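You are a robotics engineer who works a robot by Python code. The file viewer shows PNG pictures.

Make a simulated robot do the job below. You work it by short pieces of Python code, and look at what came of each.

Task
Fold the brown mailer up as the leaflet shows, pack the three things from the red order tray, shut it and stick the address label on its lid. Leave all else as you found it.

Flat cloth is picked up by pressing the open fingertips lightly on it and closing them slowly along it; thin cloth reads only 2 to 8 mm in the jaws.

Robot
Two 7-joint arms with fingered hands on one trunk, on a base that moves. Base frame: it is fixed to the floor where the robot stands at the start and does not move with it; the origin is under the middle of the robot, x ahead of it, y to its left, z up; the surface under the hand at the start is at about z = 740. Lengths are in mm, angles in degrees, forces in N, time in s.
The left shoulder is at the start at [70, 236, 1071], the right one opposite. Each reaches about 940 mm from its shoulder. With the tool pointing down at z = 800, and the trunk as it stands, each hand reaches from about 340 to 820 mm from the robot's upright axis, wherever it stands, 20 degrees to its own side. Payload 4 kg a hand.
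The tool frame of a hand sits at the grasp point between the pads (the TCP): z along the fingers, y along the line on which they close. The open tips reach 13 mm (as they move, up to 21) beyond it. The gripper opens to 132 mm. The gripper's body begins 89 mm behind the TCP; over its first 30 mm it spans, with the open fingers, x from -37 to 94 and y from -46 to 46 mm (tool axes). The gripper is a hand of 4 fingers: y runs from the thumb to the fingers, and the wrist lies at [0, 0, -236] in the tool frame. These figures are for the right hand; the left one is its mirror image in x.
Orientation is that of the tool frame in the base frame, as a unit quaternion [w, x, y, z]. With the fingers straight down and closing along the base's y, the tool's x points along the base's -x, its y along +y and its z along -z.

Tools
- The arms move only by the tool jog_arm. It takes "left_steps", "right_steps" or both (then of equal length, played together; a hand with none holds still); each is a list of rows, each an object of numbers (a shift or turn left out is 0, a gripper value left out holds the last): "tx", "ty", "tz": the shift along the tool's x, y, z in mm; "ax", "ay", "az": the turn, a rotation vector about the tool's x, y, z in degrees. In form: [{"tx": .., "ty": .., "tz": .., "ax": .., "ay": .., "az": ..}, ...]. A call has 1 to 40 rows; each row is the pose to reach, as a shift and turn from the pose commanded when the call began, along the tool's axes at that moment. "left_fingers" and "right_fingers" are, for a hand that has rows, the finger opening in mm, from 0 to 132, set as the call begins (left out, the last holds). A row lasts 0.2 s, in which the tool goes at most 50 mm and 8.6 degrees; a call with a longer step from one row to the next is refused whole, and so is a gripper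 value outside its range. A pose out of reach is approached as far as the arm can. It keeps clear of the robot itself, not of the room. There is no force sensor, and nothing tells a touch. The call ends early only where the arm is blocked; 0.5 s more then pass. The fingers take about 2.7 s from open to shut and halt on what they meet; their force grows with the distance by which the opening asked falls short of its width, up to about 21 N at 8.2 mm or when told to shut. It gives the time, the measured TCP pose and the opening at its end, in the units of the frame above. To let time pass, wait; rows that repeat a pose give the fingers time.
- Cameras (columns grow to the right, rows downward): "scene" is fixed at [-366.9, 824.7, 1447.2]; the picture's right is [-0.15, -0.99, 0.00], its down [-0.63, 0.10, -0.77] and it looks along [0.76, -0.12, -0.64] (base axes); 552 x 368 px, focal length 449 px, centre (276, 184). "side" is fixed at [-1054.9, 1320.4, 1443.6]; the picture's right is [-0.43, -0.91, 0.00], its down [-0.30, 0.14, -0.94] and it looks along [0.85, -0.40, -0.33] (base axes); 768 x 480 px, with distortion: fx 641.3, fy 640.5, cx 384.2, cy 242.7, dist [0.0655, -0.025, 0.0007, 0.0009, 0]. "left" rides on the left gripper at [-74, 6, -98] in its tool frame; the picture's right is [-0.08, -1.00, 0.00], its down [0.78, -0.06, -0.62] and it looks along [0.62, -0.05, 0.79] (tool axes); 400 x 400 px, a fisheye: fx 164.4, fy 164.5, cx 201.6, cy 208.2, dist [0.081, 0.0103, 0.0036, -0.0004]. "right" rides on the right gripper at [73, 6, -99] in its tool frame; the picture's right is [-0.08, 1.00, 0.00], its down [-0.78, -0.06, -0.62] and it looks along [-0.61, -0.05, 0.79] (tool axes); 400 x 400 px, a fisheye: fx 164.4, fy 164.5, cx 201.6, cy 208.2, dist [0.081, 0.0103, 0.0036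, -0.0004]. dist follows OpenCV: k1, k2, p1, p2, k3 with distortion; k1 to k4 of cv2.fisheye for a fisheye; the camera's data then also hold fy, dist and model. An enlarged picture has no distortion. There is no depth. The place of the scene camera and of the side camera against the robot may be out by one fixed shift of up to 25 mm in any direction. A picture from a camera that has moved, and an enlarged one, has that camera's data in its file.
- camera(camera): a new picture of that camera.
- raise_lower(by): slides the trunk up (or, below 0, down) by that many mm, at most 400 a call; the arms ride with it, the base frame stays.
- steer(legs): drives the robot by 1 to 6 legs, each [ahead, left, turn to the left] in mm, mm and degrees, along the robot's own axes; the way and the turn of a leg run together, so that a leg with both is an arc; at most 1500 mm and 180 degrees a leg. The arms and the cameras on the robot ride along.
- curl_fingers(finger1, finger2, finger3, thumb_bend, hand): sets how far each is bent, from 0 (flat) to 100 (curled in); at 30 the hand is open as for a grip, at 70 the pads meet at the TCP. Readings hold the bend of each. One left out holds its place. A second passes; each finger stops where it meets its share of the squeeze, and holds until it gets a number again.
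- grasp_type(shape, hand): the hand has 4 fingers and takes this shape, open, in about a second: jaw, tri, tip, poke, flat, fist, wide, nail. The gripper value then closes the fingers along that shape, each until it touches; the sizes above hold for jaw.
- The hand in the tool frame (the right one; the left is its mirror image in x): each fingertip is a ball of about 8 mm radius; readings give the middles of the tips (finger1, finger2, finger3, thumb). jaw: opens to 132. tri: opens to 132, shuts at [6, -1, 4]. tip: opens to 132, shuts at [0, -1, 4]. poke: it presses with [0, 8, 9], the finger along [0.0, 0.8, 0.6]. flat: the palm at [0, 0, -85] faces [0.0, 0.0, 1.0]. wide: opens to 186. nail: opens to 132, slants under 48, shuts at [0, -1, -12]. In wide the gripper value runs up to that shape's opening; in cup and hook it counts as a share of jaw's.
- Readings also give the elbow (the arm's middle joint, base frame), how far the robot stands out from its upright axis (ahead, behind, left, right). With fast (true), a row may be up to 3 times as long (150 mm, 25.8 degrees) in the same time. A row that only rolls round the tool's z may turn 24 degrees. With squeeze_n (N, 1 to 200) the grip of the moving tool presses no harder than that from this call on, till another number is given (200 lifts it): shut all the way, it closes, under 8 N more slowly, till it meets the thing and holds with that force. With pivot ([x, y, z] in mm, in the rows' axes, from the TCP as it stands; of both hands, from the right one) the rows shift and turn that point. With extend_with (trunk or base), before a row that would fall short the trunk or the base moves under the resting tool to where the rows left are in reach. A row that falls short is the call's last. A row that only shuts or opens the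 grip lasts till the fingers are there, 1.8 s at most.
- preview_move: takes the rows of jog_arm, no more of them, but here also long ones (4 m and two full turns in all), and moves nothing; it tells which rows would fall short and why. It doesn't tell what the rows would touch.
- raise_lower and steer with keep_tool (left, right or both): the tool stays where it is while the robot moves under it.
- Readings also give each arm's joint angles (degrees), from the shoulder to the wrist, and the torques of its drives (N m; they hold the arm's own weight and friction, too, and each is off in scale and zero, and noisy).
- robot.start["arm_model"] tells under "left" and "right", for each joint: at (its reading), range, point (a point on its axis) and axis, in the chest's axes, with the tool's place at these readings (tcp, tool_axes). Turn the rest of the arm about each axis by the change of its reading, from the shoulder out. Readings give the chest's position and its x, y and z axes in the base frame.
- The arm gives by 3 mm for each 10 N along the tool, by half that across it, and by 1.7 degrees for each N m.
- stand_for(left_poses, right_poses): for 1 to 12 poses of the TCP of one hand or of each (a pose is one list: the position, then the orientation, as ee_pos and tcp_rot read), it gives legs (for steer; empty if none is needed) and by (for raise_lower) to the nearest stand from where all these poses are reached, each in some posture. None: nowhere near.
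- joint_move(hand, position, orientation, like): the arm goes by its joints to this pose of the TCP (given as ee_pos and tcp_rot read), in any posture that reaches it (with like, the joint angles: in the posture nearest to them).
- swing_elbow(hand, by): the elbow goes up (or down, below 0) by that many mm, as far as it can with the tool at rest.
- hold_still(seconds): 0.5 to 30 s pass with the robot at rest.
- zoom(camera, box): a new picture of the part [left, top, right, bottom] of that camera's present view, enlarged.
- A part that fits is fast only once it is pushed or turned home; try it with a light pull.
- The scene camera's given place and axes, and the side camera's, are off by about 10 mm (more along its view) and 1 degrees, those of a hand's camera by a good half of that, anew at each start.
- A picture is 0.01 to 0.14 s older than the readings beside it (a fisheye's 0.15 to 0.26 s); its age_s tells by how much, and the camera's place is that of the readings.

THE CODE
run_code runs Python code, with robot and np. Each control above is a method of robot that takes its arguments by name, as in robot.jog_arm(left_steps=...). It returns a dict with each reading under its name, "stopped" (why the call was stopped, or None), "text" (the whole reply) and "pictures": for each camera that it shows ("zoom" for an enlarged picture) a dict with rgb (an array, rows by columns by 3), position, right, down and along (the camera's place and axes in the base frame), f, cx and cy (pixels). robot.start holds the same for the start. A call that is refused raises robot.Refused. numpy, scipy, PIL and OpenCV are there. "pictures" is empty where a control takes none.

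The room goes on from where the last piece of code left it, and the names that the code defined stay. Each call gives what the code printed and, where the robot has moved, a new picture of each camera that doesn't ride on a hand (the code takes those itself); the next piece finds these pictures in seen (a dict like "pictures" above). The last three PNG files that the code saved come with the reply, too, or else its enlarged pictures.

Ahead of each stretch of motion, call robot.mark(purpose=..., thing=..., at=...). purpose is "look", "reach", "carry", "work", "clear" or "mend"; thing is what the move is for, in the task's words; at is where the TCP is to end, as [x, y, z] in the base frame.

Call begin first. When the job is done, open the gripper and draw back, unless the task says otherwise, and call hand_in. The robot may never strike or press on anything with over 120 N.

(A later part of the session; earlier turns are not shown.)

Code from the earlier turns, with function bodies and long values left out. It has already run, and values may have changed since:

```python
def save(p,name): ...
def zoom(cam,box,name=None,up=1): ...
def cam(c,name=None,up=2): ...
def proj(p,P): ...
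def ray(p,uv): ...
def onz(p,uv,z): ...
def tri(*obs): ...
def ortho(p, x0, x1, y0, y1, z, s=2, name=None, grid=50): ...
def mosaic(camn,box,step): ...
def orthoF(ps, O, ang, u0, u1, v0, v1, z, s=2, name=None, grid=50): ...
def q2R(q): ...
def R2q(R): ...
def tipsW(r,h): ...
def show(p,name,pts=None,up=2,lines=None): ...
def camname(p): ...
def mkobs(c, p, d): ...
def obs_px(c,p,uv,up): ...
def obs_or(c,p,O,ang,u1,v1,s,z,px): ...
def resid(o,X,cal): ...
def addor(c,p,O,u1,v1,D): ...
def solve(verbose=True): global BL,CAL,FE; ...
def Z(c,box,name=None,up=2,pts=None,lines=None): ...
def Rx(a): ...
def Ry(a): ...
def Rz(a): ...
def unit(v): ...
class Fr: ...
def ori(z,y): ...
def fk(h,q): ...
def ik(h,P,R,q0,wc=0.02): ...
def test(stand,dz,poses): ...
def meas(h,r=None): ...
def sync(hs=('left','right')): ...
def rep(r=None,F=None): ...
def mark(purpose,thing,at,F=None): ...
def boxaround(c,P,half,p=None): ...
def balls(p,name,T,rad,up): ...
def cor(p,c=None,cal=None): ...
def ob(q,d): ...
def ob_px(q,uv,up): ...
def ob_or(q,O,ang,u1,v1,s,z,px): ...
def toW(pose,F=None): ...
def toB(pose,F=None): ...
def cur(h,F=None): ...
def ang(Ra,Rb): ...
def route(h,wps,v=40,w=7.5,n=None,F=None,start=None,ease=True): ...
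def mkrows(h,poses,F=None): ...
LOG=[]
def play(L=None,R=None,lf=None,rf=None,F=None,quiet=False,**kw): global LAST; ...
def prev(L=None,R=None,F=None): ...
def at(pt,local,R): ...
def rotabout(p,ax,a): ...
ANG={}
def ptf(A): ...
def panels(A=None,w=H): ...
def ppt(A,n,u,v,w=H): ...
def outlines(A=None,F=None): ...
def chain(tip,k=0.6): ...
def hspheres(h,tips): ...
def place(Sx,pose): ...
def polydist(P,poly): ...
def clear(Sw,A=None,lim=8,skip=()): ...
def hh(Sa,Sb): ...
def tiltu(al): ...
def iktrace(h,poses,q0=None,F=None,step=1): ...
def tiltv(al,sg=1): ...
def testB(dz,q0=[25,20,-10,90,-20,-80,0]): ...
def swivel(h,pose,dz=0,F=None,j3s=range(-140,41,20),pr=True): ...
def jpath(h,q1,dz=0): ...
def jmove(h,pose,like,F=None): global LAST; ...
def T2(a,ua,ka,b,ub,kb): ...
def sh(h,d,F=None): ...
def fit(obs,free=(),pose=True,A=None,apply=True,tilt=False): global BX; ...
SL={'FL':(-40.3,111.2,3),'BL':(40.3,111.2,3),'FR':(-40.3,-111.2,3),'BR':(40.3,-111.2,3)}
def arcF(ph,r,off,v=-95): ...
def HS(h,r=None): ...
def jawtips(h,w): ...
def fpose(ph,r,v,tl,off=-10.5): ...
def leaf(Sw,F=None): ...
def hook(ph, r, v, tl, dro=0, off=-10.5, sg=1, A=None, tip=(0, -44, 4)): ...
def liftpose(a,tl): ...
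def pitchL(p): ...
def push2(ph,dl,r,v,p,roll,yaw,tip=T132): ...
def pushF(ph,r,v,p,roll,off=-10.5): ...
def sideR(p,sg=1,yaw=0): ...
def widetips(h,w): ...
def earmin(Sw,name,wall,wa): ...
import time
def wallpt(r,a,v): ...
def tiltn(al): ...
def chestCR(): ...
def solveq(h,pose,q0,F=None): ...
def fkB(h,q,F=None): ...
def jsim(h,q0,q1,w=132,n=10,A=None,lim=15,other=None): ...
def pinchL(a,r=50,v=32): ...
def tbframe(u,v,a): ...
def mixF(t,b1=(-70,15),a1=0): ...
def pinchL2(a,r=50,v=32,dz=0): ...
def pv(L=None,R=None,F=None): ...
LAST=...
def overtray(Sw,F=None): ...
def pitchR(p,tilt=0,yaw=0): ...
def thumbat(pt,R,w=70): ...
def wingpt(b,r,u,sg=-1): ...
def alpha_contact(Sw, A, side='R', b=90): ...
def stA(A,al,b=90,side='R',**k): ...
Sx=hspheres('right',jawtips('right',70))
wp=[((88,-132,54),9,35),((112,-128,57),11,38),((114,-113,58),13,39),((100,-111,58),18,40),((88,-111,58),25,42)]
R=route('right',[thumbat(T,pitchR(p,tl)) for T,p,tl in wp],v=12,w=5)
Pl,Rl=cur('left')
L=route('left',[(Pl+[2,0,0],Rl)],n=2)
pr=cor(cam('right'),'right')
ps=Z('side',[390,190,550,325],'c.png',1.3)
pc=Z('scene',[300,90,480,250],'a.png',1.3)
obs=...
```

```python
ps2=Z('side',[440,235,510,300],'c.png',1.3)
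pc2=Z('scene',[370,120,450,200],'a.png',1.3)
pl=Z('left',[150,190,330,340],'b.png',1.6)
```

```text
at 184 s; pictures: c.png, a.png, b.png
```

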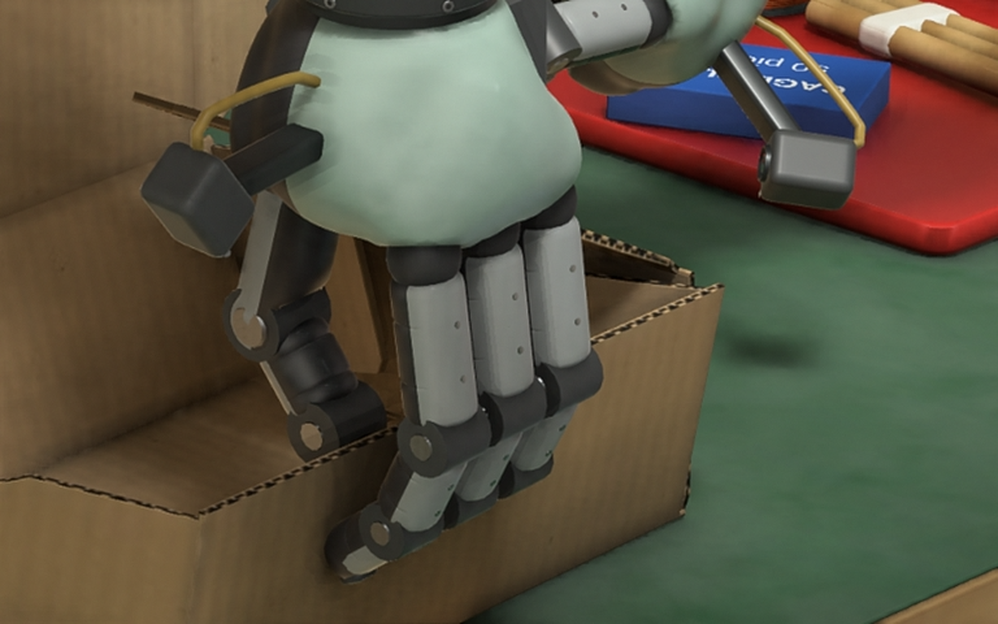

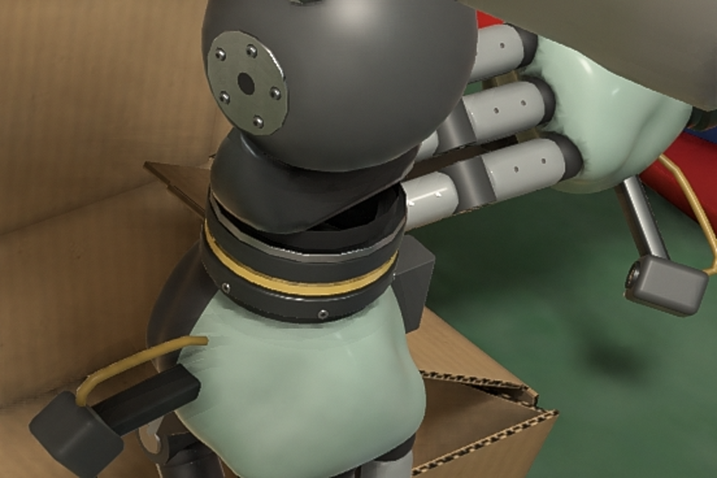

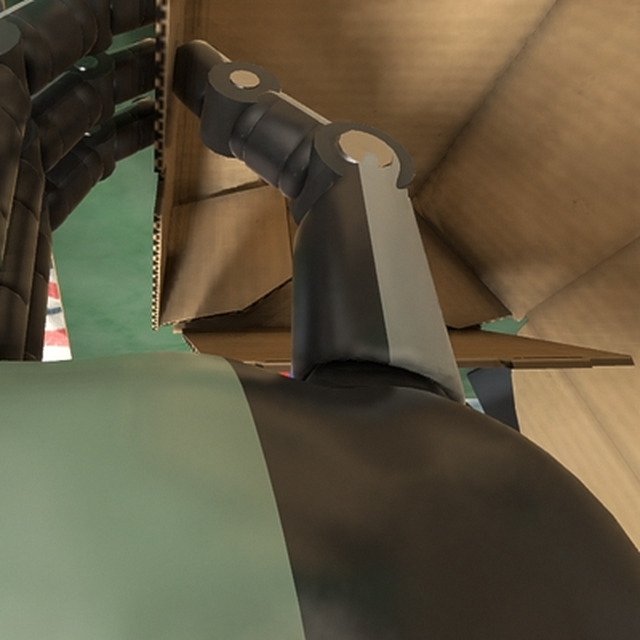

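```python
obs=[o for o in obs if o[0] is not pr]+[(ps2,(722,287),1.3,'front',(-149.5,-115,1.5)),(ps2,(693,276),1.3,'sideR',(-77.4,-192.2,1.5)),(ps2,(684,513),1.3,'base',(-77.4,-119,1)),(ps2,(134,96),1.3,'innerR',(70.3,-271.4,1.5)),(ps2,(200,515),1.3,'front',(-149.5,115,1.5)),
(pc2,(145,163),1.3,'innerR',(70.3,-271.4,1.5)),(pc2,(538,395),1.3,'sideR',(-77.4,-192.2,1.5)),(pc2,(558,413),1.3,'front',(-149.5,-115,1.5)),(pl,(631,359),1.6,'innerR',(70.3,-271.4,1.5)),(pl,(517,320),1.6,'back',(149.5,-115,1.5)),(pl,(155,328),1.6,'front',(-149.5,-115,1.5))]
ANG.update(spineR=30,innerR=30,sideR=90)
fit(obs,free=('front','back','sideR','innerR','lid'))
rep()
print(clear(place(HS('right'),toB(meas('right',LAST))),dict(ANG,earBR=95),lim=8))
```

```text
res [1.3 1.1 0.2 1.2 2.1 0.3 0.5 0.3 1.5 1.2 1.6 1.1 0.5 0.4 0.8 1.1 0.7 0.5 0.6 0.6 0.2 1.7 1.9 3.7]
box in table frame [-51.9  39.5   0. ] 3.17  {'front': 80.9, 'back': 71.2, 'sideR': 93.2, 'innerR': 33.6, 'lid': 16.3}
left tcp [-87.6  32.1  52.3] err [ 0.4 -0.8  3.6] [0.2 0.  0.1] w 0.5 q [  96   35 -124  123  -56  -13   -7] elb [-98. 308. 502.]
   tips [[-93.0, 54.7, 45.8], [-91.5, 32.4, 47.2], [-92.4, 8.3, 49.9], [-77.2, 31.3, 50.9]]
right tcp [  48.4 -103.9   89.6] err [ 2.6 -2.8  0.4] [-0.1 -0.1 -0.3] w 71.7 q [ 48  46 -84  97  -8  14   5] elb [-247. -564.  316.]
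   tips [[8.0, -78.0, 100.8], [24.6, -80.0, 116.1], [42.1, -80.6, 132.3], [76.6, -121.3, 58.0]]
{'earBR': ('thtip', -2.1), 'sideR': ('thtip', -3.7), 'innerR': ('tip1', -4.0)}
at 184 s; pictures: none, as the robot has not moved
```

```python
A=dict(ANG,front=86,earFR=92,earBR=92)
wp=[((86,-130,60),23,43),((108,-128,62),21,46),((119,-119,63),22,48),((116,-107,63),25,49),((100,-108,62),28,48),((89,-110,61),30,47)]
R=route('right',[thumbat(T,pitchR(p,tl)) for T,p,tl in wp],v=10,w=5)
for i,ps_ in enumerate(R):
    Sw=place(Sx,ps_);al,who=alpha_contact(Sw,A);T=Sw[Sw[:,4]==13][0,:3]
    bk=71 if T[1]<-121 else float(np.clip(np.degrees(np.arctan2(60,T[0]-10.5-76)),71,90))
    print(i,T.round(0),'alpha',al,who,Sw[Sw[:,4]==10][0,:3].round(0),'bk',round(bk),clear(Sw,stA(A,al or 0,back=bk,lid=min(16,101-bk)),lim=4,skip=('innerR','spineR')),overtray(Sw))
Pl,Rl=cur('left');print(Pl)
L=route('left',[(Pl+[0,0,-2],Rl),(Pl+[6,0,-1.5],Rl)],n=4)
print(pv(L,R))
```

```text
0 [  75. -122.   58.] alpha 185 thtip [  6. -82. 102.] bk 71 {'earBR': ('thtip', -2.6), 'sideR': ('thtip', -6.6)} 115.0
1 [  81. -128.   59.] alpha 65 tip1 [ 10. -91. 103.] bk 71 {'earBR': ('thtip', 4.0), 'sideR': ('thtip', 0.7)} 113.0
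2 [  89. -130.   60.] alpha 61 tip1 [ 17. -95. 103.] bk 71 {} 110.0
3 [ 100. -129.   61.] alpha 61 tip1 [ 27. -96. 102.] bk 71 {'back': ('thtip', 3.7)} 107.0
4 [ 110. -128.   62.] alpha 63 tip1 [ 36. -95. 102.] bk 71 {} 104.0
5 [ 119. -120.   63.] alpha 71 tip1 [ 43. -87. 100.] bk 71 {} 104.0
6 [ 118. -111.   63.] alpha 77 tip1 [ 43. -75.  99.] bk 71 {} 107.0
7 [ 114. -107.   63.] alpha 81 tip1 [ 40. -68.  97.] bk 71 {} 111.0
8 [ 102. -108.   62.] alpha 81 tip1 [ 30. -66.  96.] bk 75 {'back': ('thtip', -0.5), 'lid': ('thtip', 3.4), 'earBR': ('th', -0.1)} 116.0
9 [  93. -109.   61.] alpha 83 tip1 [ 22. -66.  96.] bk 84 {'back': ('thtip', -0.1), 'earBR': ('th', 0.6)} 120.0
10 [  89. -110.   61.] alpha 83 tip1 [ 18. -66.  96.] bk 88 {'back': ('thtip', 0.0), 'earBR': ('thtip', 0.9), 'sideR': ('th', 0.7)} 122.0
[-87.96  32.85  48.7 ]
every row is in reach
at 184 s; pictures: scene, side
```

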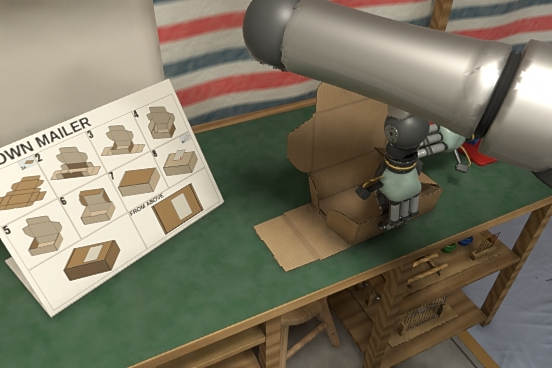

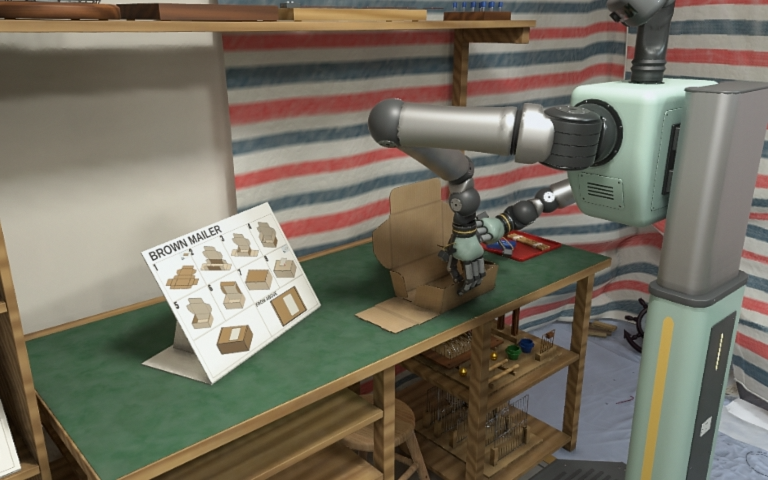

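```python
wp=[((86,-130,60),28,43),((108,-129,61),28,45),((119,-119,61),25,46),((116,-107,60),25,47),((100,-108,60),28,46),((89,-110,60),30,46)]
R=route('right',[thumbat(T,pitchR(p,tl)) for T,p,tl in wp],v=10,w=5)
mark('work','back wall of the mailer, upright',R[-1][0])
play(L=L,R=R);print(LAST['right_fingertips'])
pr=cor(cam('right'),'right');show(pr,'b.png',None,2)
ps=Z('side',[400,215,520,315],'c.png',1.3)
pl=Z('left',[150,190,330,340],'a.png',1.6)
```

```text
left tcp [-82.9  32.7  53.9] err [-0.9 -0.1  6.7] [0.1 0.4 0.1] w 1.1 q [  96   35 -124  122  -56  -12   -8] elb [-98. 308. 502.]
   tips [[-88.8, 55.9, 47.9], [-86.9, 33.0, 48.8], [-87.8, 8.9, 51.5], [-74.4, 32.0, 52.2]]
right tcp [ 60.8 -92.3  89.7] err [ 1.  -1.1  1.6] [0.4 0.2 0.1] w 70.0 q [ 49  43 -84  96  -9  10   2] elb [-235. -546.  310.]
   tips [[20.8, -67.0, 96.9], [35.6, -67.0, 113.3], [52.1, -66.7, 130.5], [89.8, -110.8, 61.0]]
[[22.9, 41.8, 5.3], [0.8, 42.5, 5.0], [-23.0, 42.9, 5.2], [0.4, -44.6, 4.1]]
at 187 s; pictures: scene, side, b.png, c.png, a.png
```

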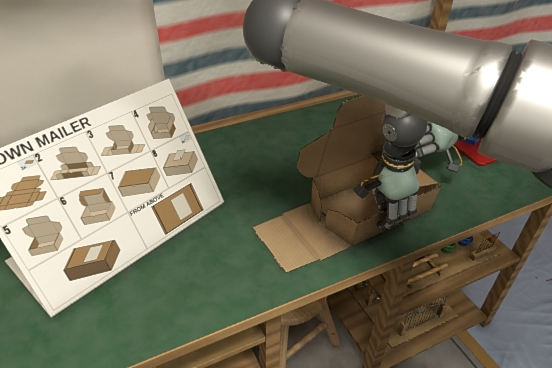

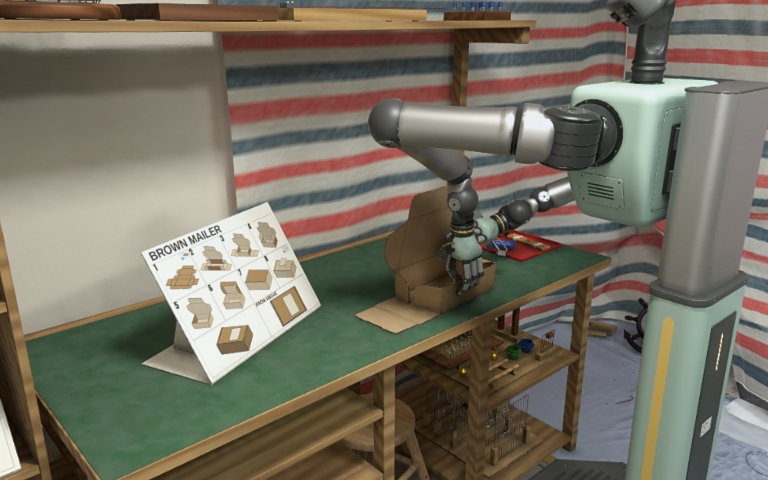

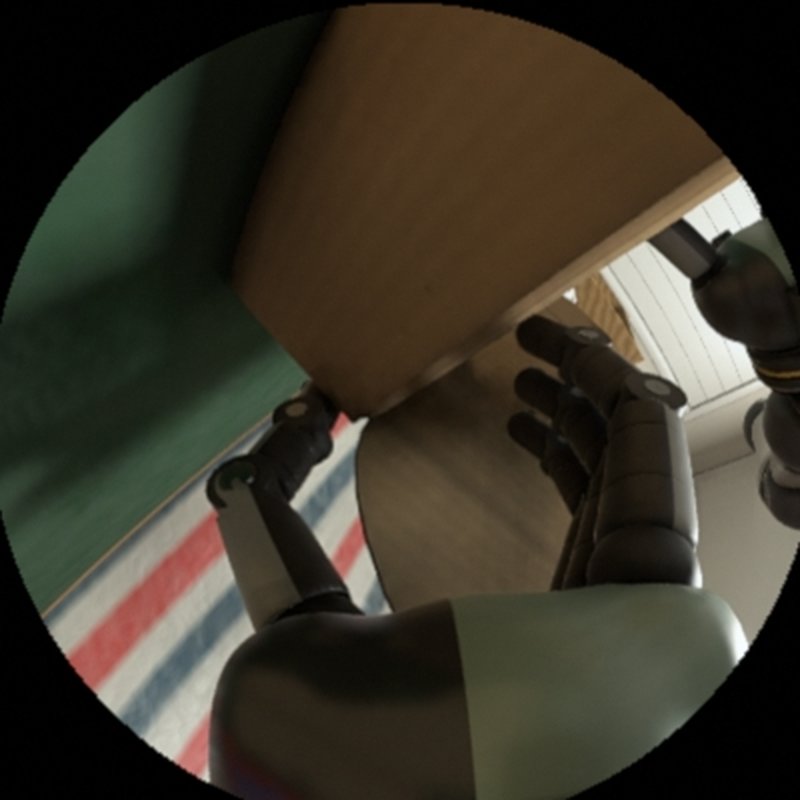

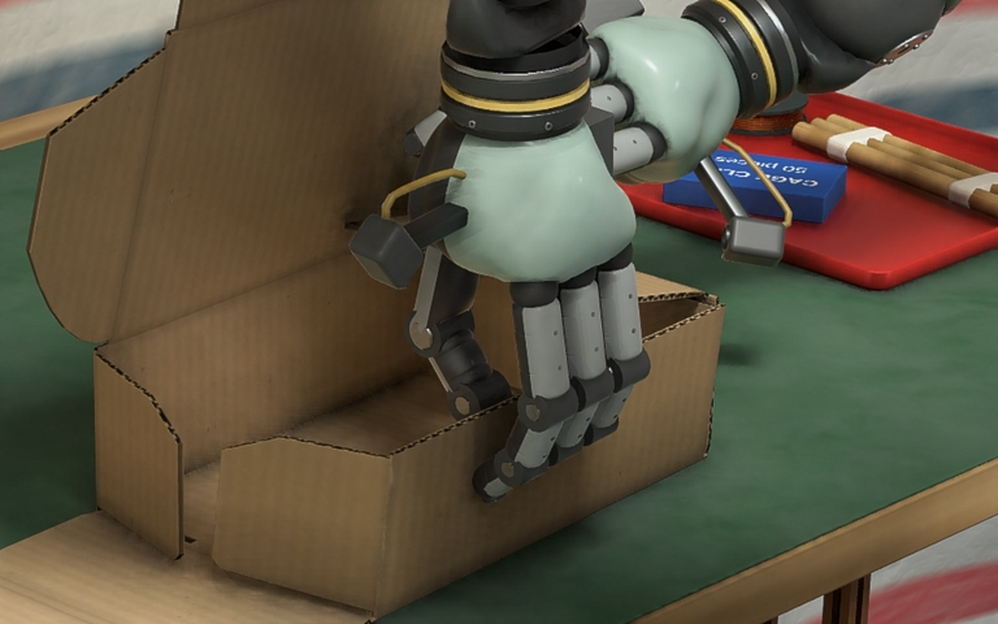

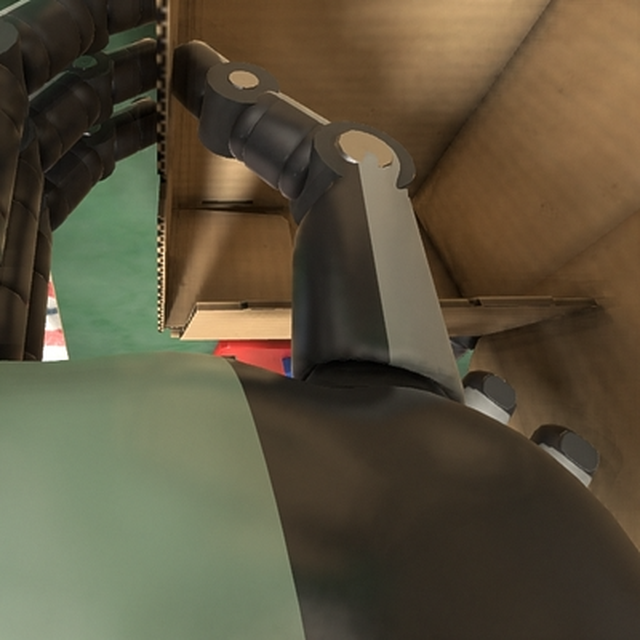

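```python
A=dict(ANG,front=86,earFR=92,earBR=92)
wp=[((91,-124,58),38,45),((80,-131,56),44,40),((52,-130,54),50,30),((24,-128.8,53),56,19)]
R=route('right',[thumbat(T,pitchR(p,tl)) for T,p,tl in wp],v=13,w=6)
for i,ps_ in enumerate(R):
    Sw=place(Sx,ps_);al,who=alpha_contact(Sw,A);T=Sw[Sw[:,4]==13][0,:3]
    print(i,T.round(0),'alpha',al,who,Sw[Sw[:,4]==10][0,:3].round(0),clear(Sw,stA(A,al or 0,back=85,lid=16),lim=5,skip=('innerR','spineR')),hh(Sw,place(HS('left'),cur('left'))))
t=pv(None,R);print(t)
if 'every row' in t:
    mark('work','inner wall of the right side',R[-1][0])
    play(R=R);print(LAST['right_fingertips'])
    pr=cor(cam('right'),'right');show(pr,'b.png',None,2)
    ps=Z('side',[400,215,520,315],'c.png',1.3)
    pl=Z('left',[150,190,330,340],'a.png',1.6)
```

```text
0 [  91. -114.   59.] alpha 85 tip1 [ 22. -67.  94.] {'back': ('thtip', -0.9), 'earBR': ('thtip', -0.9), 'sideR': ('thtip', 3.2)} ('tip1', 'th', 99.7)
1 [  91. -122.   58.] alpha 87 tip1 [ 26. -69.  91.] {'back': ('thtip', 2.1), 'earBR': ('thtip', 2.4), 'sideR': ('thtip', 4.1)} ('f1', 'th', 102.7)
2 [  87. -128.   57.] alpha 89 tip1 [ 25. -70.  89.] {'back': ('thtip', 3.8), 'lid': ('tip3', 4.8), 'earBR': ('thtip', 4.3), 'sideR': ('thtip', 3.3)} ('f1', 'th', 102.6)
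3 [  77. -131.   56.] alpha 91 tip1 [ 21. -69.  89.] {'sideR': ('thtip', 3.0)} ('f1', 'th', 99.2)
4 [  64. -131.   55.] alpha 89 tip1 [ 12. -66.  90.] {'sideR': ('thtip', 2.6)} ('f1', 'th', 92.5)
5 [  51. -130.   54.] alpha 89 tip1 [  4. -62.  91.] {'sideR': ('thtip', 1.6)} ('f1', 'body', 84.8)
6 [  39. -129.   53.] alpha 89 tip1 [ -4. -59.  91.] {'sideR': ('thtip', 1.1)} ('f1', 'body', 78.2)
7 [  29. -129.   53.] alpha 87 tip1 [-11. -57.  91.] {'sideR': ('thtip', 0.7)} ('f1', 'body', 73.1)
8 [  24. -129.   53.] alpha 89 tip1 [-13. -56.  91.] {'sideR': ('thtip', 0.5)} ('f1', 'body', 70.8)
every row is in reach
left tcp [-82.9  32.8  53.9] err [-0.9 -0.   6.7] [0.1 0.3 0.1] w 1.1 q [  96   35 -124  122  -56  -12   -8] elb [-95. 304. 502.]
   tips [[-88.7, 56.0, 47.9], [-86.8, 33.1, 48.8], [-87.7, 9.0, 51.5], [-74.3, 32.1, 52.3]]
right tcp [ 13.9 -95.   80.3] err [-0.9 -0.9  0.7] [0.1 0.  0.1] w 68.9 q [ 60  38 -82 109 -45 -20  42] elb [-186. -529.  350.]
   tips [[-14.0, -57.5, 90.9], [6.7, -57.0, 98.7], [29.2, -56.6, 106.5], [23.0, -130.7, 54.1]]
[[22.9, 41.8, 5.3], [0.8, 42.5, 5.0], [-23.0, 42.9, 5.2], [0.0, -45.1, 3.0]]
at 189 s; pictures: scene, side, b.png, c.png, a.png
```

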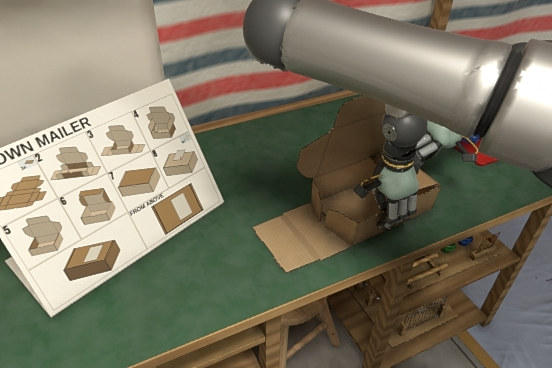

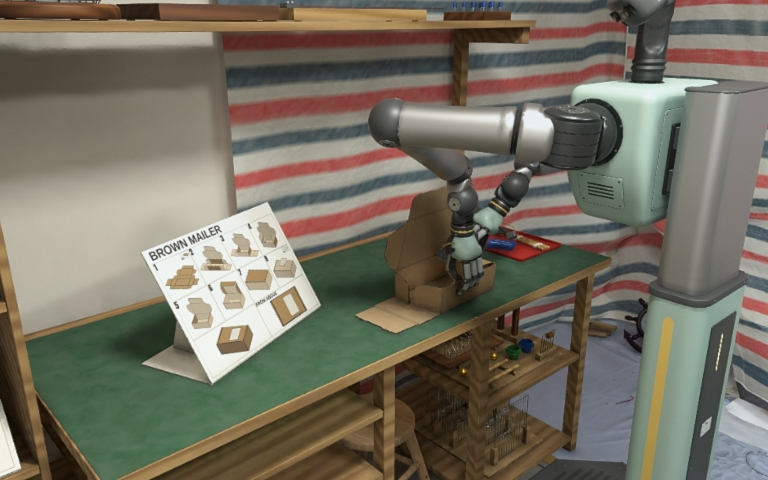

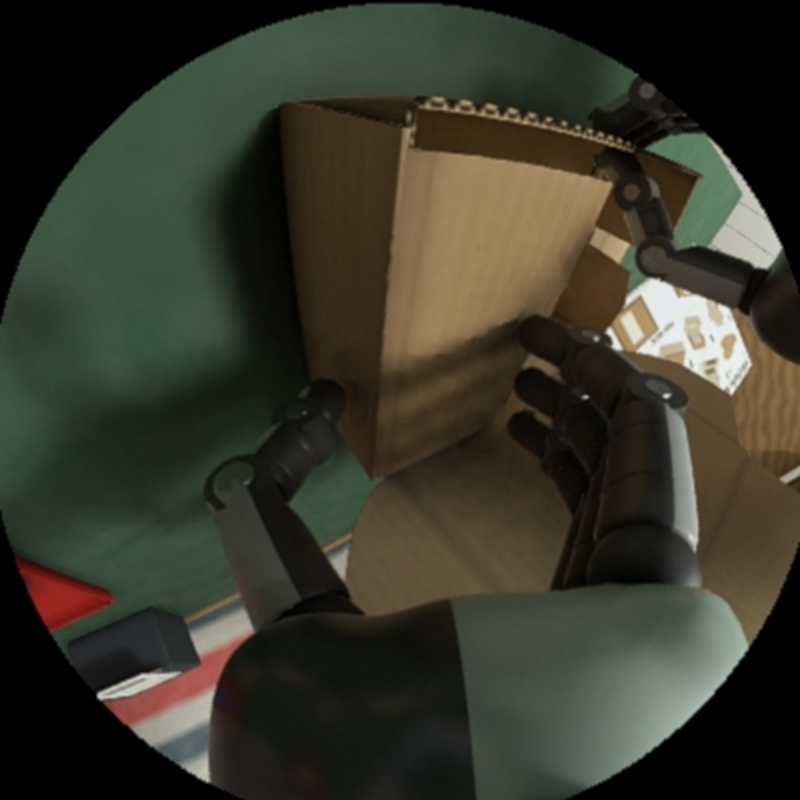

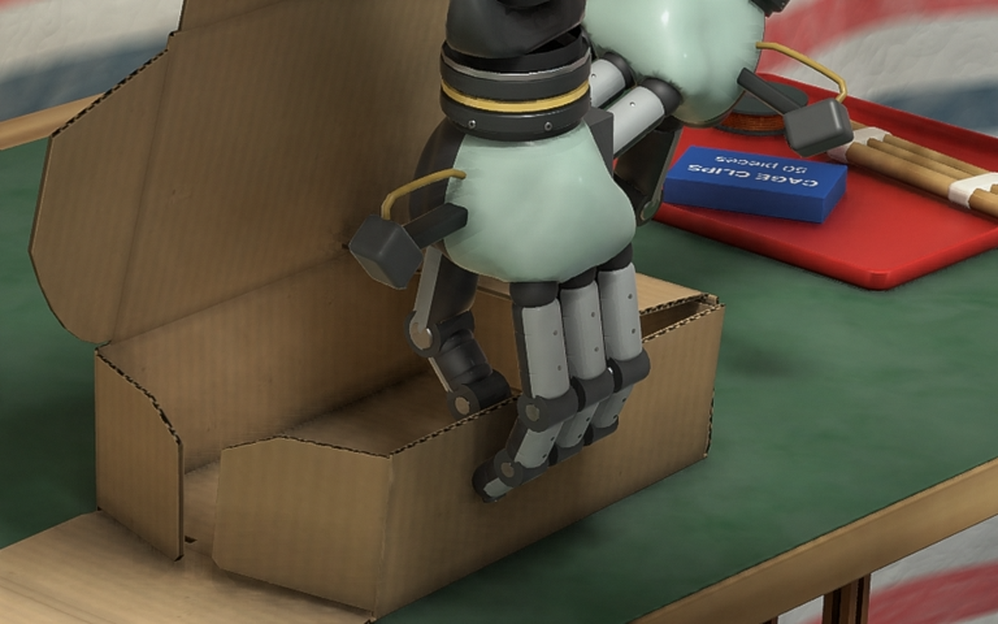

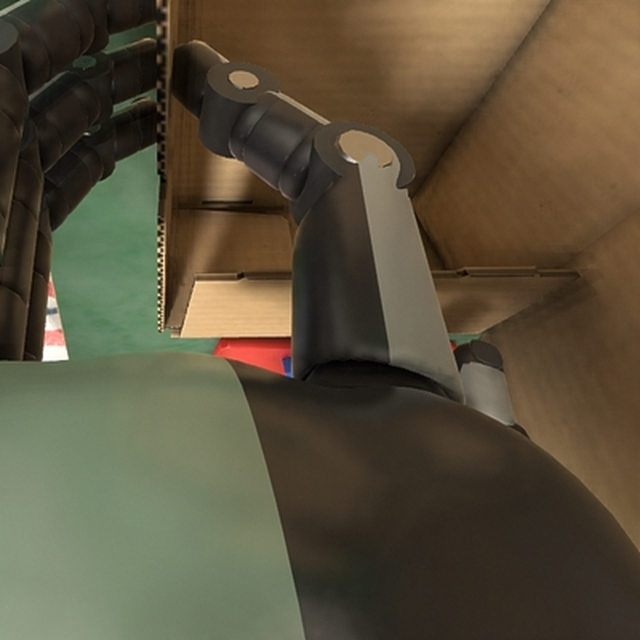

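```python
obs=[(ps,(390,456),1.3,'front',(-149.5,115,1.5)),(ps,(95,349),1.3,'back',(149.5,115,1.5)),(ps,(371,612),1.3,'base',(-77,118,2)),(ps,(707,455),1.3,'base',(-77.4,-119,1)),(ps,(725,306),1.3,'front',(-149.5,-115,1.5)),(ps,(50,135),1.3,'dustL',(270,172,1.5)),(ps,(96,511),1.3,'base',(77,118,2)),
(pr,(281,104),2,'base',(-77.4,-119.3,1)),(pr,(404,127),2,'sideR',(-77.4,-192.2,0)),(pr,(612,182),2,'innerR',(-70.3,-271.4,0)),(pr,(373,478),2,'sideR',(77.4,-192.2,0)),(pl,(227,204),1.6,'base',SL['FR'])]
ANG.update(spineR=44,innerR=44,sideR=90)
fit(obs,free=('front','back','sideR','innerR','lid'))
rep()
def fingersim(T,p,tl,w):
    ps_=thumbat(T,pitchR(p,tl),w);Sw=place(hspheres('right',jawtips('right',w)),ps_);al,who=alpha_contact(Sw,A)
    f=Sw[Sw[:,4]==10][0,:3]
    print(T,p,tl,w,'alpha',al,who,f.round(0),'rho',round(np.hypot(-f[1]-114.5,f[2]-76)),clear(Sw,stA(A,al or 0,back=87,lid=16),lim=5,skip=('innerR',)),hh(Sw,place(HS('left'),cur('left'))))
for a in [((22,-128.6,52),64,17,60),((20,-128.6,50),73,15,50),((18,-128.6,46),82,14,44),((16,-128.6,40),88,13,36),((15,-128.6,33),90,13,25),((15,-128.6,30),90,13,16),((15,-128.6,29),90,13,10)]: fingersim(*a)
```

```text
res [0.6 1.2 3.9 2.7 0.7 0.5 1.6 2.6 0.8 1.3 1.9 1.2]
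box in table frame [-52.4  41.4   0. ] 3.79  {'front': 85.3, 'back': 87.5, 'sideR': 93.3, 'innerR': 40.8, 'lid': 16.2}
left tcp [-82.   31.8  53.9] err [-0.9 -0.   6.7] [0.1 0.3 0.1] w 1.1 q [  96   35 -124  122  -56  -12   -8] elb [-91. 303. 502.]
   tips [[-87.7, 55.0, 47.9], [-86.0, 32.1, 48.8], [-87.2, 8.0, 51.5], [-73.5, 31.0, 52.3]]
right tcp [ 13.3 -97.1  80.3] err [-0.9 -0.9  0.7] [0.1 0.  0.1] w 68.9 q [ 60  38 -82 109 -45 -20  42] elb [-191. -529.  350.]
   tips [[-14.1, -59.3, 90.9], [6.5, -59.1, 98.7], [29.0, -58.8, 106.5], [22.0, -132.9, 54.1]]
(22, -128.6, 52) 64 17 60 alpha 103 tip1 [-10. -59.  77.] rho 56 {'sideR': ('thtip', 0.3)} ('f1', 'body', 68.6)
(20, -128.6, 50) 73 15 50 alpha 119 tip1 [ -7. -64.  62.] rho 53 {'sideR': ('thtip', 0.3)} ('f1', 'body', 69.8)
(18, -128.6, 46) 82 14 44 alpha 133 tip1 [ -6. -68.  48.] rho 55 {'sideR': ('thtip', 0.3)} ('f1', 'th', 66.2)
(16, -128.6, 40) 88 13 36 alpha 149 tip1 [ -7. -75.  36.] rho 56 {'sideR': ('thtip', 0.3)} ('f1', 'th', 66.1)
(15, -128.6, 33) 90 13 25 alpha 163 tip1 [ -7. -86.  27.] rho 57 {'sideR': ('thtip', 0.3)} ('body', 'body', 70.6)
(15, -128.6, 30) 90 13 16 alpha 171 tip1 [ -7. -95.  24.] rho 56 {'sideR': ('thtip', 0.3)} ('body', 'body', 75.3)
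(15, -128.6, 29) 90 13 10 alpha 179 tip1 [  -7. -101.   23.] rho 55 {'earFR': ('tip1', 1.5), 'earBR': ('tip2', 1.7), 'sideR': ('thtip', 0.3)} ('body', 'body', 78.2)
at 189 s; pictures: none, as the robot has not moved
```

```python
R=[thumbat(T,pitchR(p,tl),w) for T,p,tl,w in [((22,-130.5,53),61,18,58),((21,-129.5,51),68,17,49),((19,-128.8,49),75,15,44),((18,-128.6,46),82,14,44)]]
t=pv(None,R);print(t)
if 'every row' in t:
    mark('work','inner wall of the right side, rolled down',R[-1][0])
    play(R=R,rf=44);print(LAST['right_fingertips'])
    pr=cor(cam('right'),'right');show(pr,'b.png',None,2)
    pl=Z('left',[150,190,330,340],'a.png',1.6)
```

```text
every row is in reach
left tcp [-82.1  32.1  52. ] err [-1.   0.3  4.8] [0.1 0.2 0.1] w 1.1 q [  96   35 -124  122  -56  -12   -8] elb [-90. 305. 503.]
   tips [[-87.7, 55.4, 46.0], [-86.1, 32.4, 46.9], [-87.3, 8.4, 49.6], [-73.6, 31.3, 50.4]]
right tcp [ 15.9 -96.2  55.2] err [-0.   1.8  1.2] [ 0.2 -0.1  0.1] w 57.3 q [ 72  18 -91  98 -73 -29  69] elb [-118. -420.  384.]
   tips [[-7.0, -54.4, 50.6], [15.0, -58.9, 56.1], [38.2, -58.0, 61.3], [17.9, -131.7, 46.9]]
[[23.4, 41.5, 4.9], [0.7, 37.0, 4.3], [-23.1, 37.8, 5.1], [0.2, -36.4, 3.4]]
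at 191 s; pictures: scene, side, b.png, a.png
```

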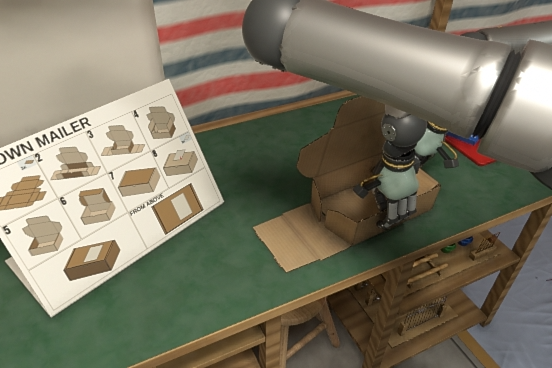

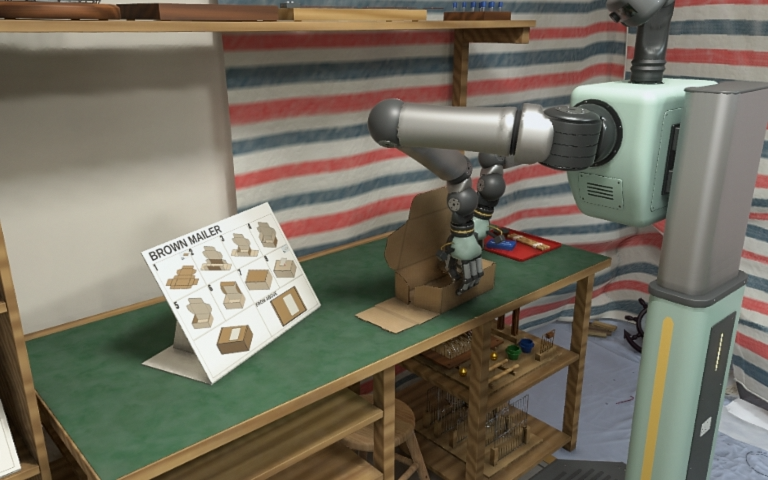

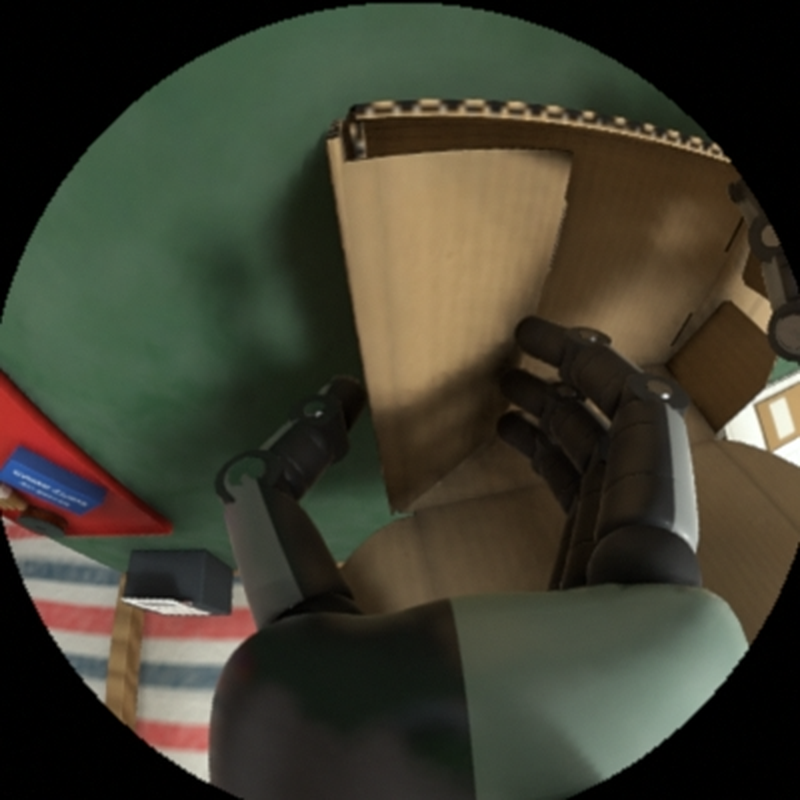

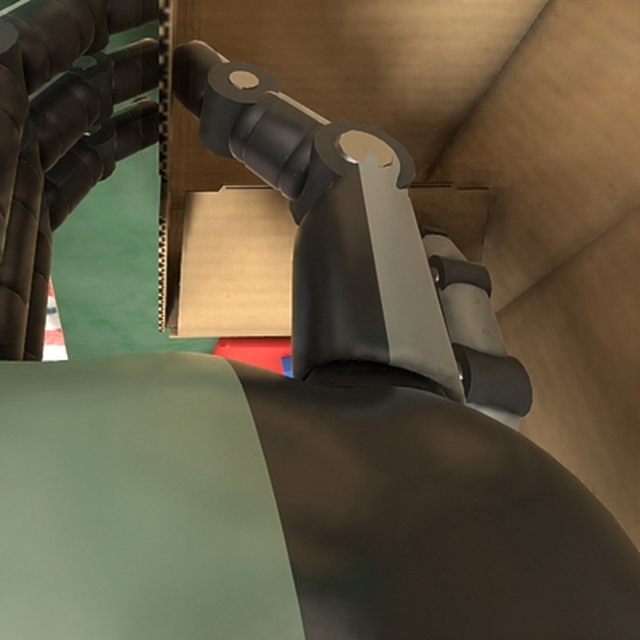

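```python
LAST=robot.curl_fingers(finger1=68,finger2=68,finger3=68,hand='right');LOG.append(LAST)
rep();print(LAST['right_fingertips'],LAST['right_bend'])
time.sleep(1.0)
pr=cor(cam('right'),'right');show(pr,'b.png',None,2)
pl=Z('left',[150,190,330,340],'a.png',1.6)
```

```text
left tcp [-82.   32.2  52. ] err [-0.9  0.4  4.8] [0.1 0.2 0.1] w 1.1 q [  96   35 -124  122  -56  -12   -8] elb [-93. 303. 502.]
   tips [[-87.6, 55.4, 46.0], [-86.0, 32.5, 46.9], [-87.1, 8.4, 49.6], [-73.5, 31.4, 50.4]]
right tcp [ 15.5 -95.8  55.6] err [-0.4  2.1  1.6] [ 0.2 -0.1  0.3] w 54.5 q [ 72  18 -91  98 -73 -29  69] elb [-118. -420.  384.]
   tips [[-7.2, -66.1, 48.9], [16.9, -70.2, 50.5], [38.5, -76.8, 56.6], [17.6, -131.4, 47.3]]
[[23.6, 29.4, 5.3], [-0.2, 24.6, 9.0], [-22.6, 18.0, 7.4], [0.2, -36.4, 3.4]] [57.0, 58.0, 63.0, 53.0]
at 196 s; pictures: scene, side, b.png, a.png
```

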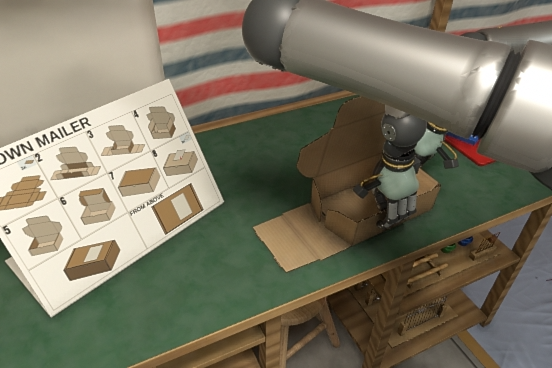

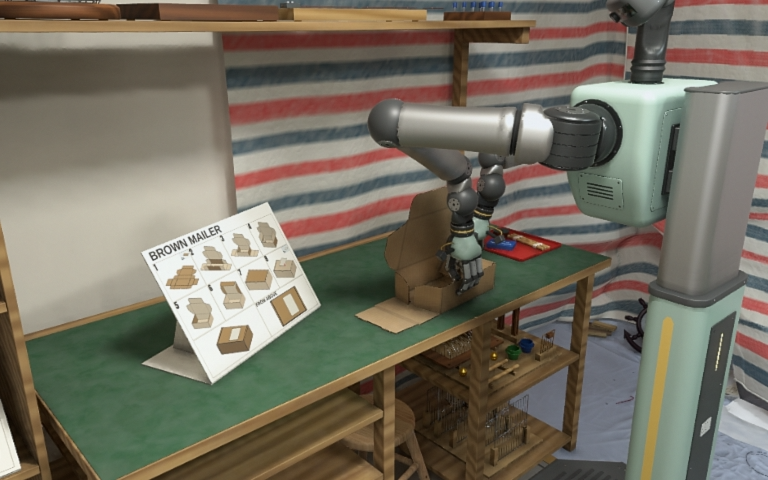

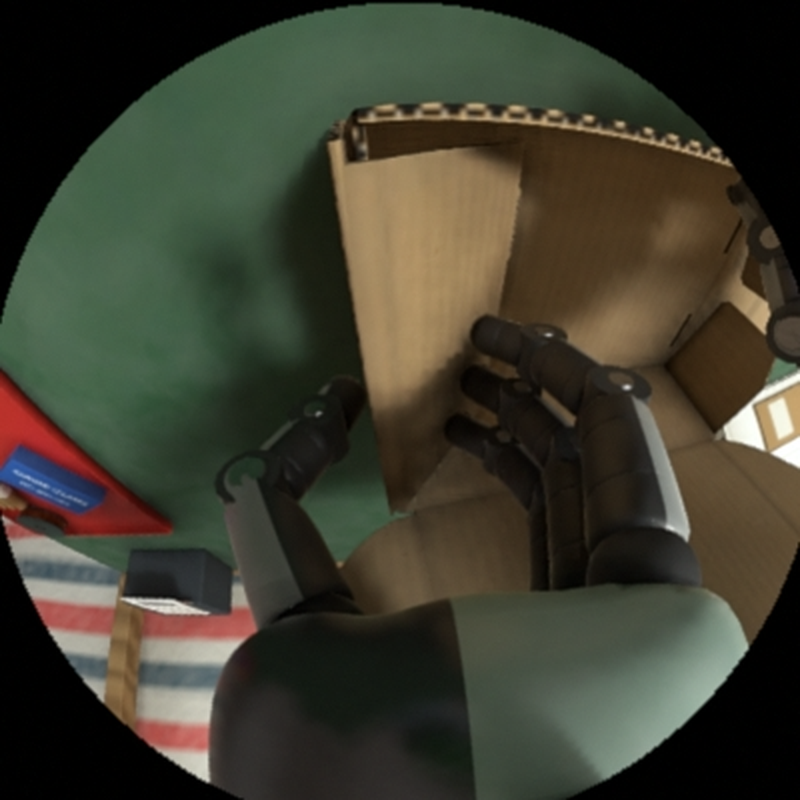

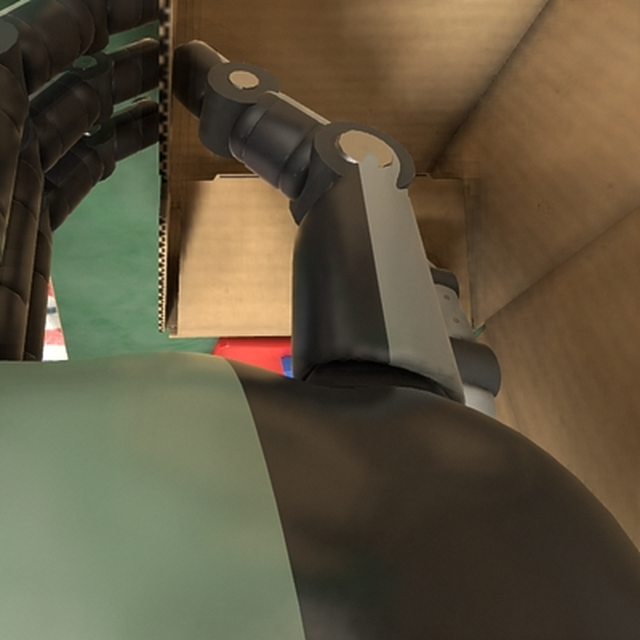

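```python
R=route('right',[((15,-105,45),pitchR(84,14)),((13,-115,32),pitchR(87,13))],n=7)
t=pv(None,R);print(t)
if 'every row' in t:
    mark('work','inner wall of the right side, tabs into the slots',R[-1][0])
    play(R=R,rf=0);print(LAST['right_fingertips'],LAST['right_shape'])
    time.sleep(.6)
    pr=cor(cam('right'),'right');show(pr,'b.png',None,2)
    pl=Z('left',[150,190,330,340],'a.png',1.6)
```

```text
every row is in reach
left tcp [-79.5  30.5  51.7] err [ 1.6 -1.3  4.5] [-0.2 -0.1 -0. ] w 1.1 q [  96   35 -124  122  -56  -12   -8] elb [-91. 304. 506.]
   tips [[-85.1, 53.7, 45.6], [-83.5, 30.8, 46.6], [-84.7, 6.8, 49.4], [-71.0, 29.7, 50.1]]
right tcp [  13.8 -106.5   40.8] err [0.8 8.5 8.8] [ 0.7 -0.4  0.4] w 21.4 q [ 76  15 -98  95 -72 -26  73] elb [-106. -401.  403.]
   tips [[-7.6, -93.4, 32.1], [14.4, -94.9, 35.8], [37.3, -97.2, 42.6], [15.0, -130.5, 37.1]]
[[22.8, 12.9, 4.4], [0.6, 11.2, 5.8], [-23.3, 8.9, 4.3], [-0.2, -24.2, 2.3]] jaw
at 197 s; pictures: scene, side, b.png, a.png
```

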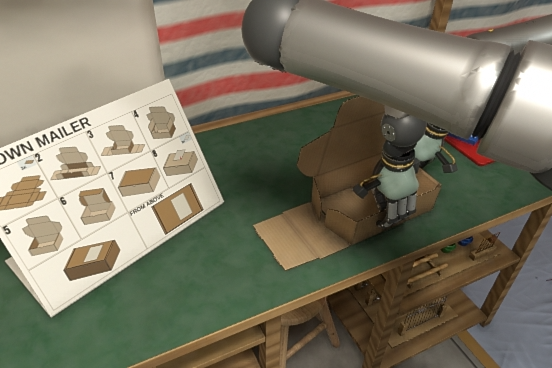

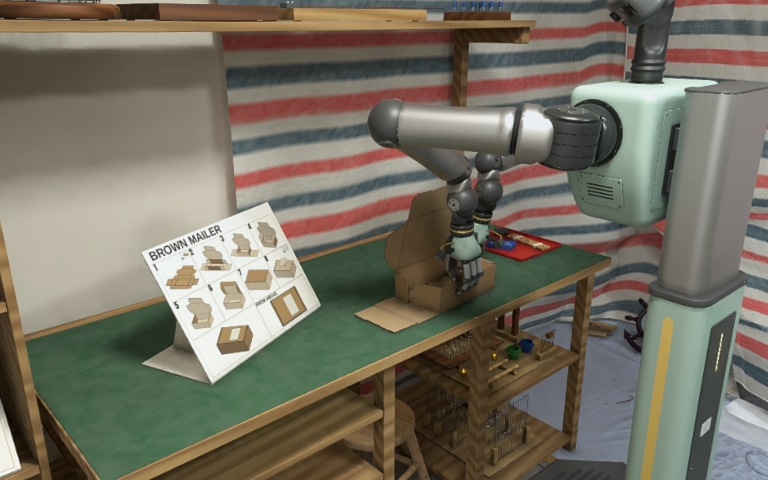

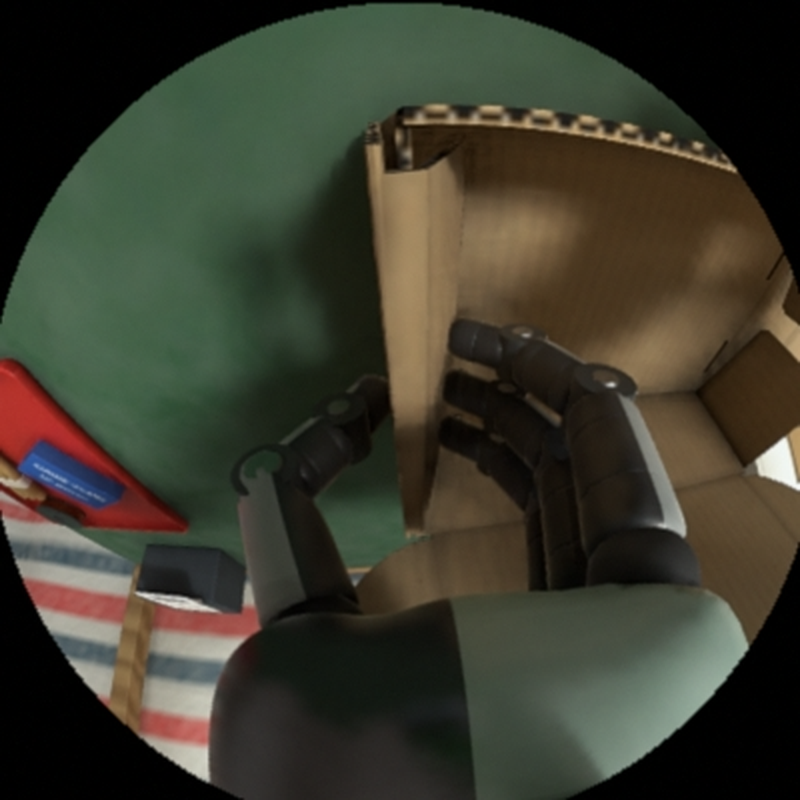

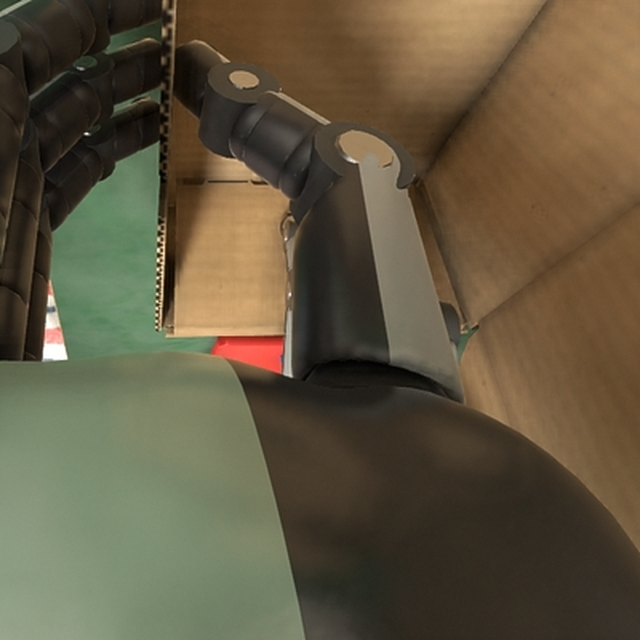

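```python
R=route('right',[((13,-114,43),pitchR(87,13))],n=3)
R+=[R[-1]]*2
play(R=R,rf=0);print(LAST['right_fingertips'])
time.sleep(.6)
pr=cor(cam('right'),'right');show(pr,'b.png',None,2)
pl=Z('left',[170,210,290,310],'a.png',1.6)
```

```text
left tcp [-81.6  29.3  52.5] err [-0.4 -2.4  5.3] [-0.3  0.1 -0.1] w 1.0 q [  96   35 -124  122  -56  -12   -8] elb [-91. 304. 506.]
   tips [[-86.4, 52.0, 45.6], [-85.5, 29.6, 47.4], [-88.1, 6.5, 49.5], [-73.1, 28.5, 50.9]]
right tcp [  11.1 -110.1   43.4] err [-1.9  3.9  0.4] [0.4 0.2 0.2] w 20.0 q [  79   14 -101   97  -71  -24   75] elb [-100. -402.  421.]
   tips [[-10.3, -97.0, 34.6], [12.2, -99.8, 38.1], [33.6, -101.8, 45.6], [11.5, -132.2, 40.0]]
[[22.8, 12.8, 4.7], [0.1, 9.9, 6.1], [-22.4, 8.0, 3.4], [0.4, -22.3, 2.1]]
at 199 s; pictures: scene, side, b.png, a.png
```

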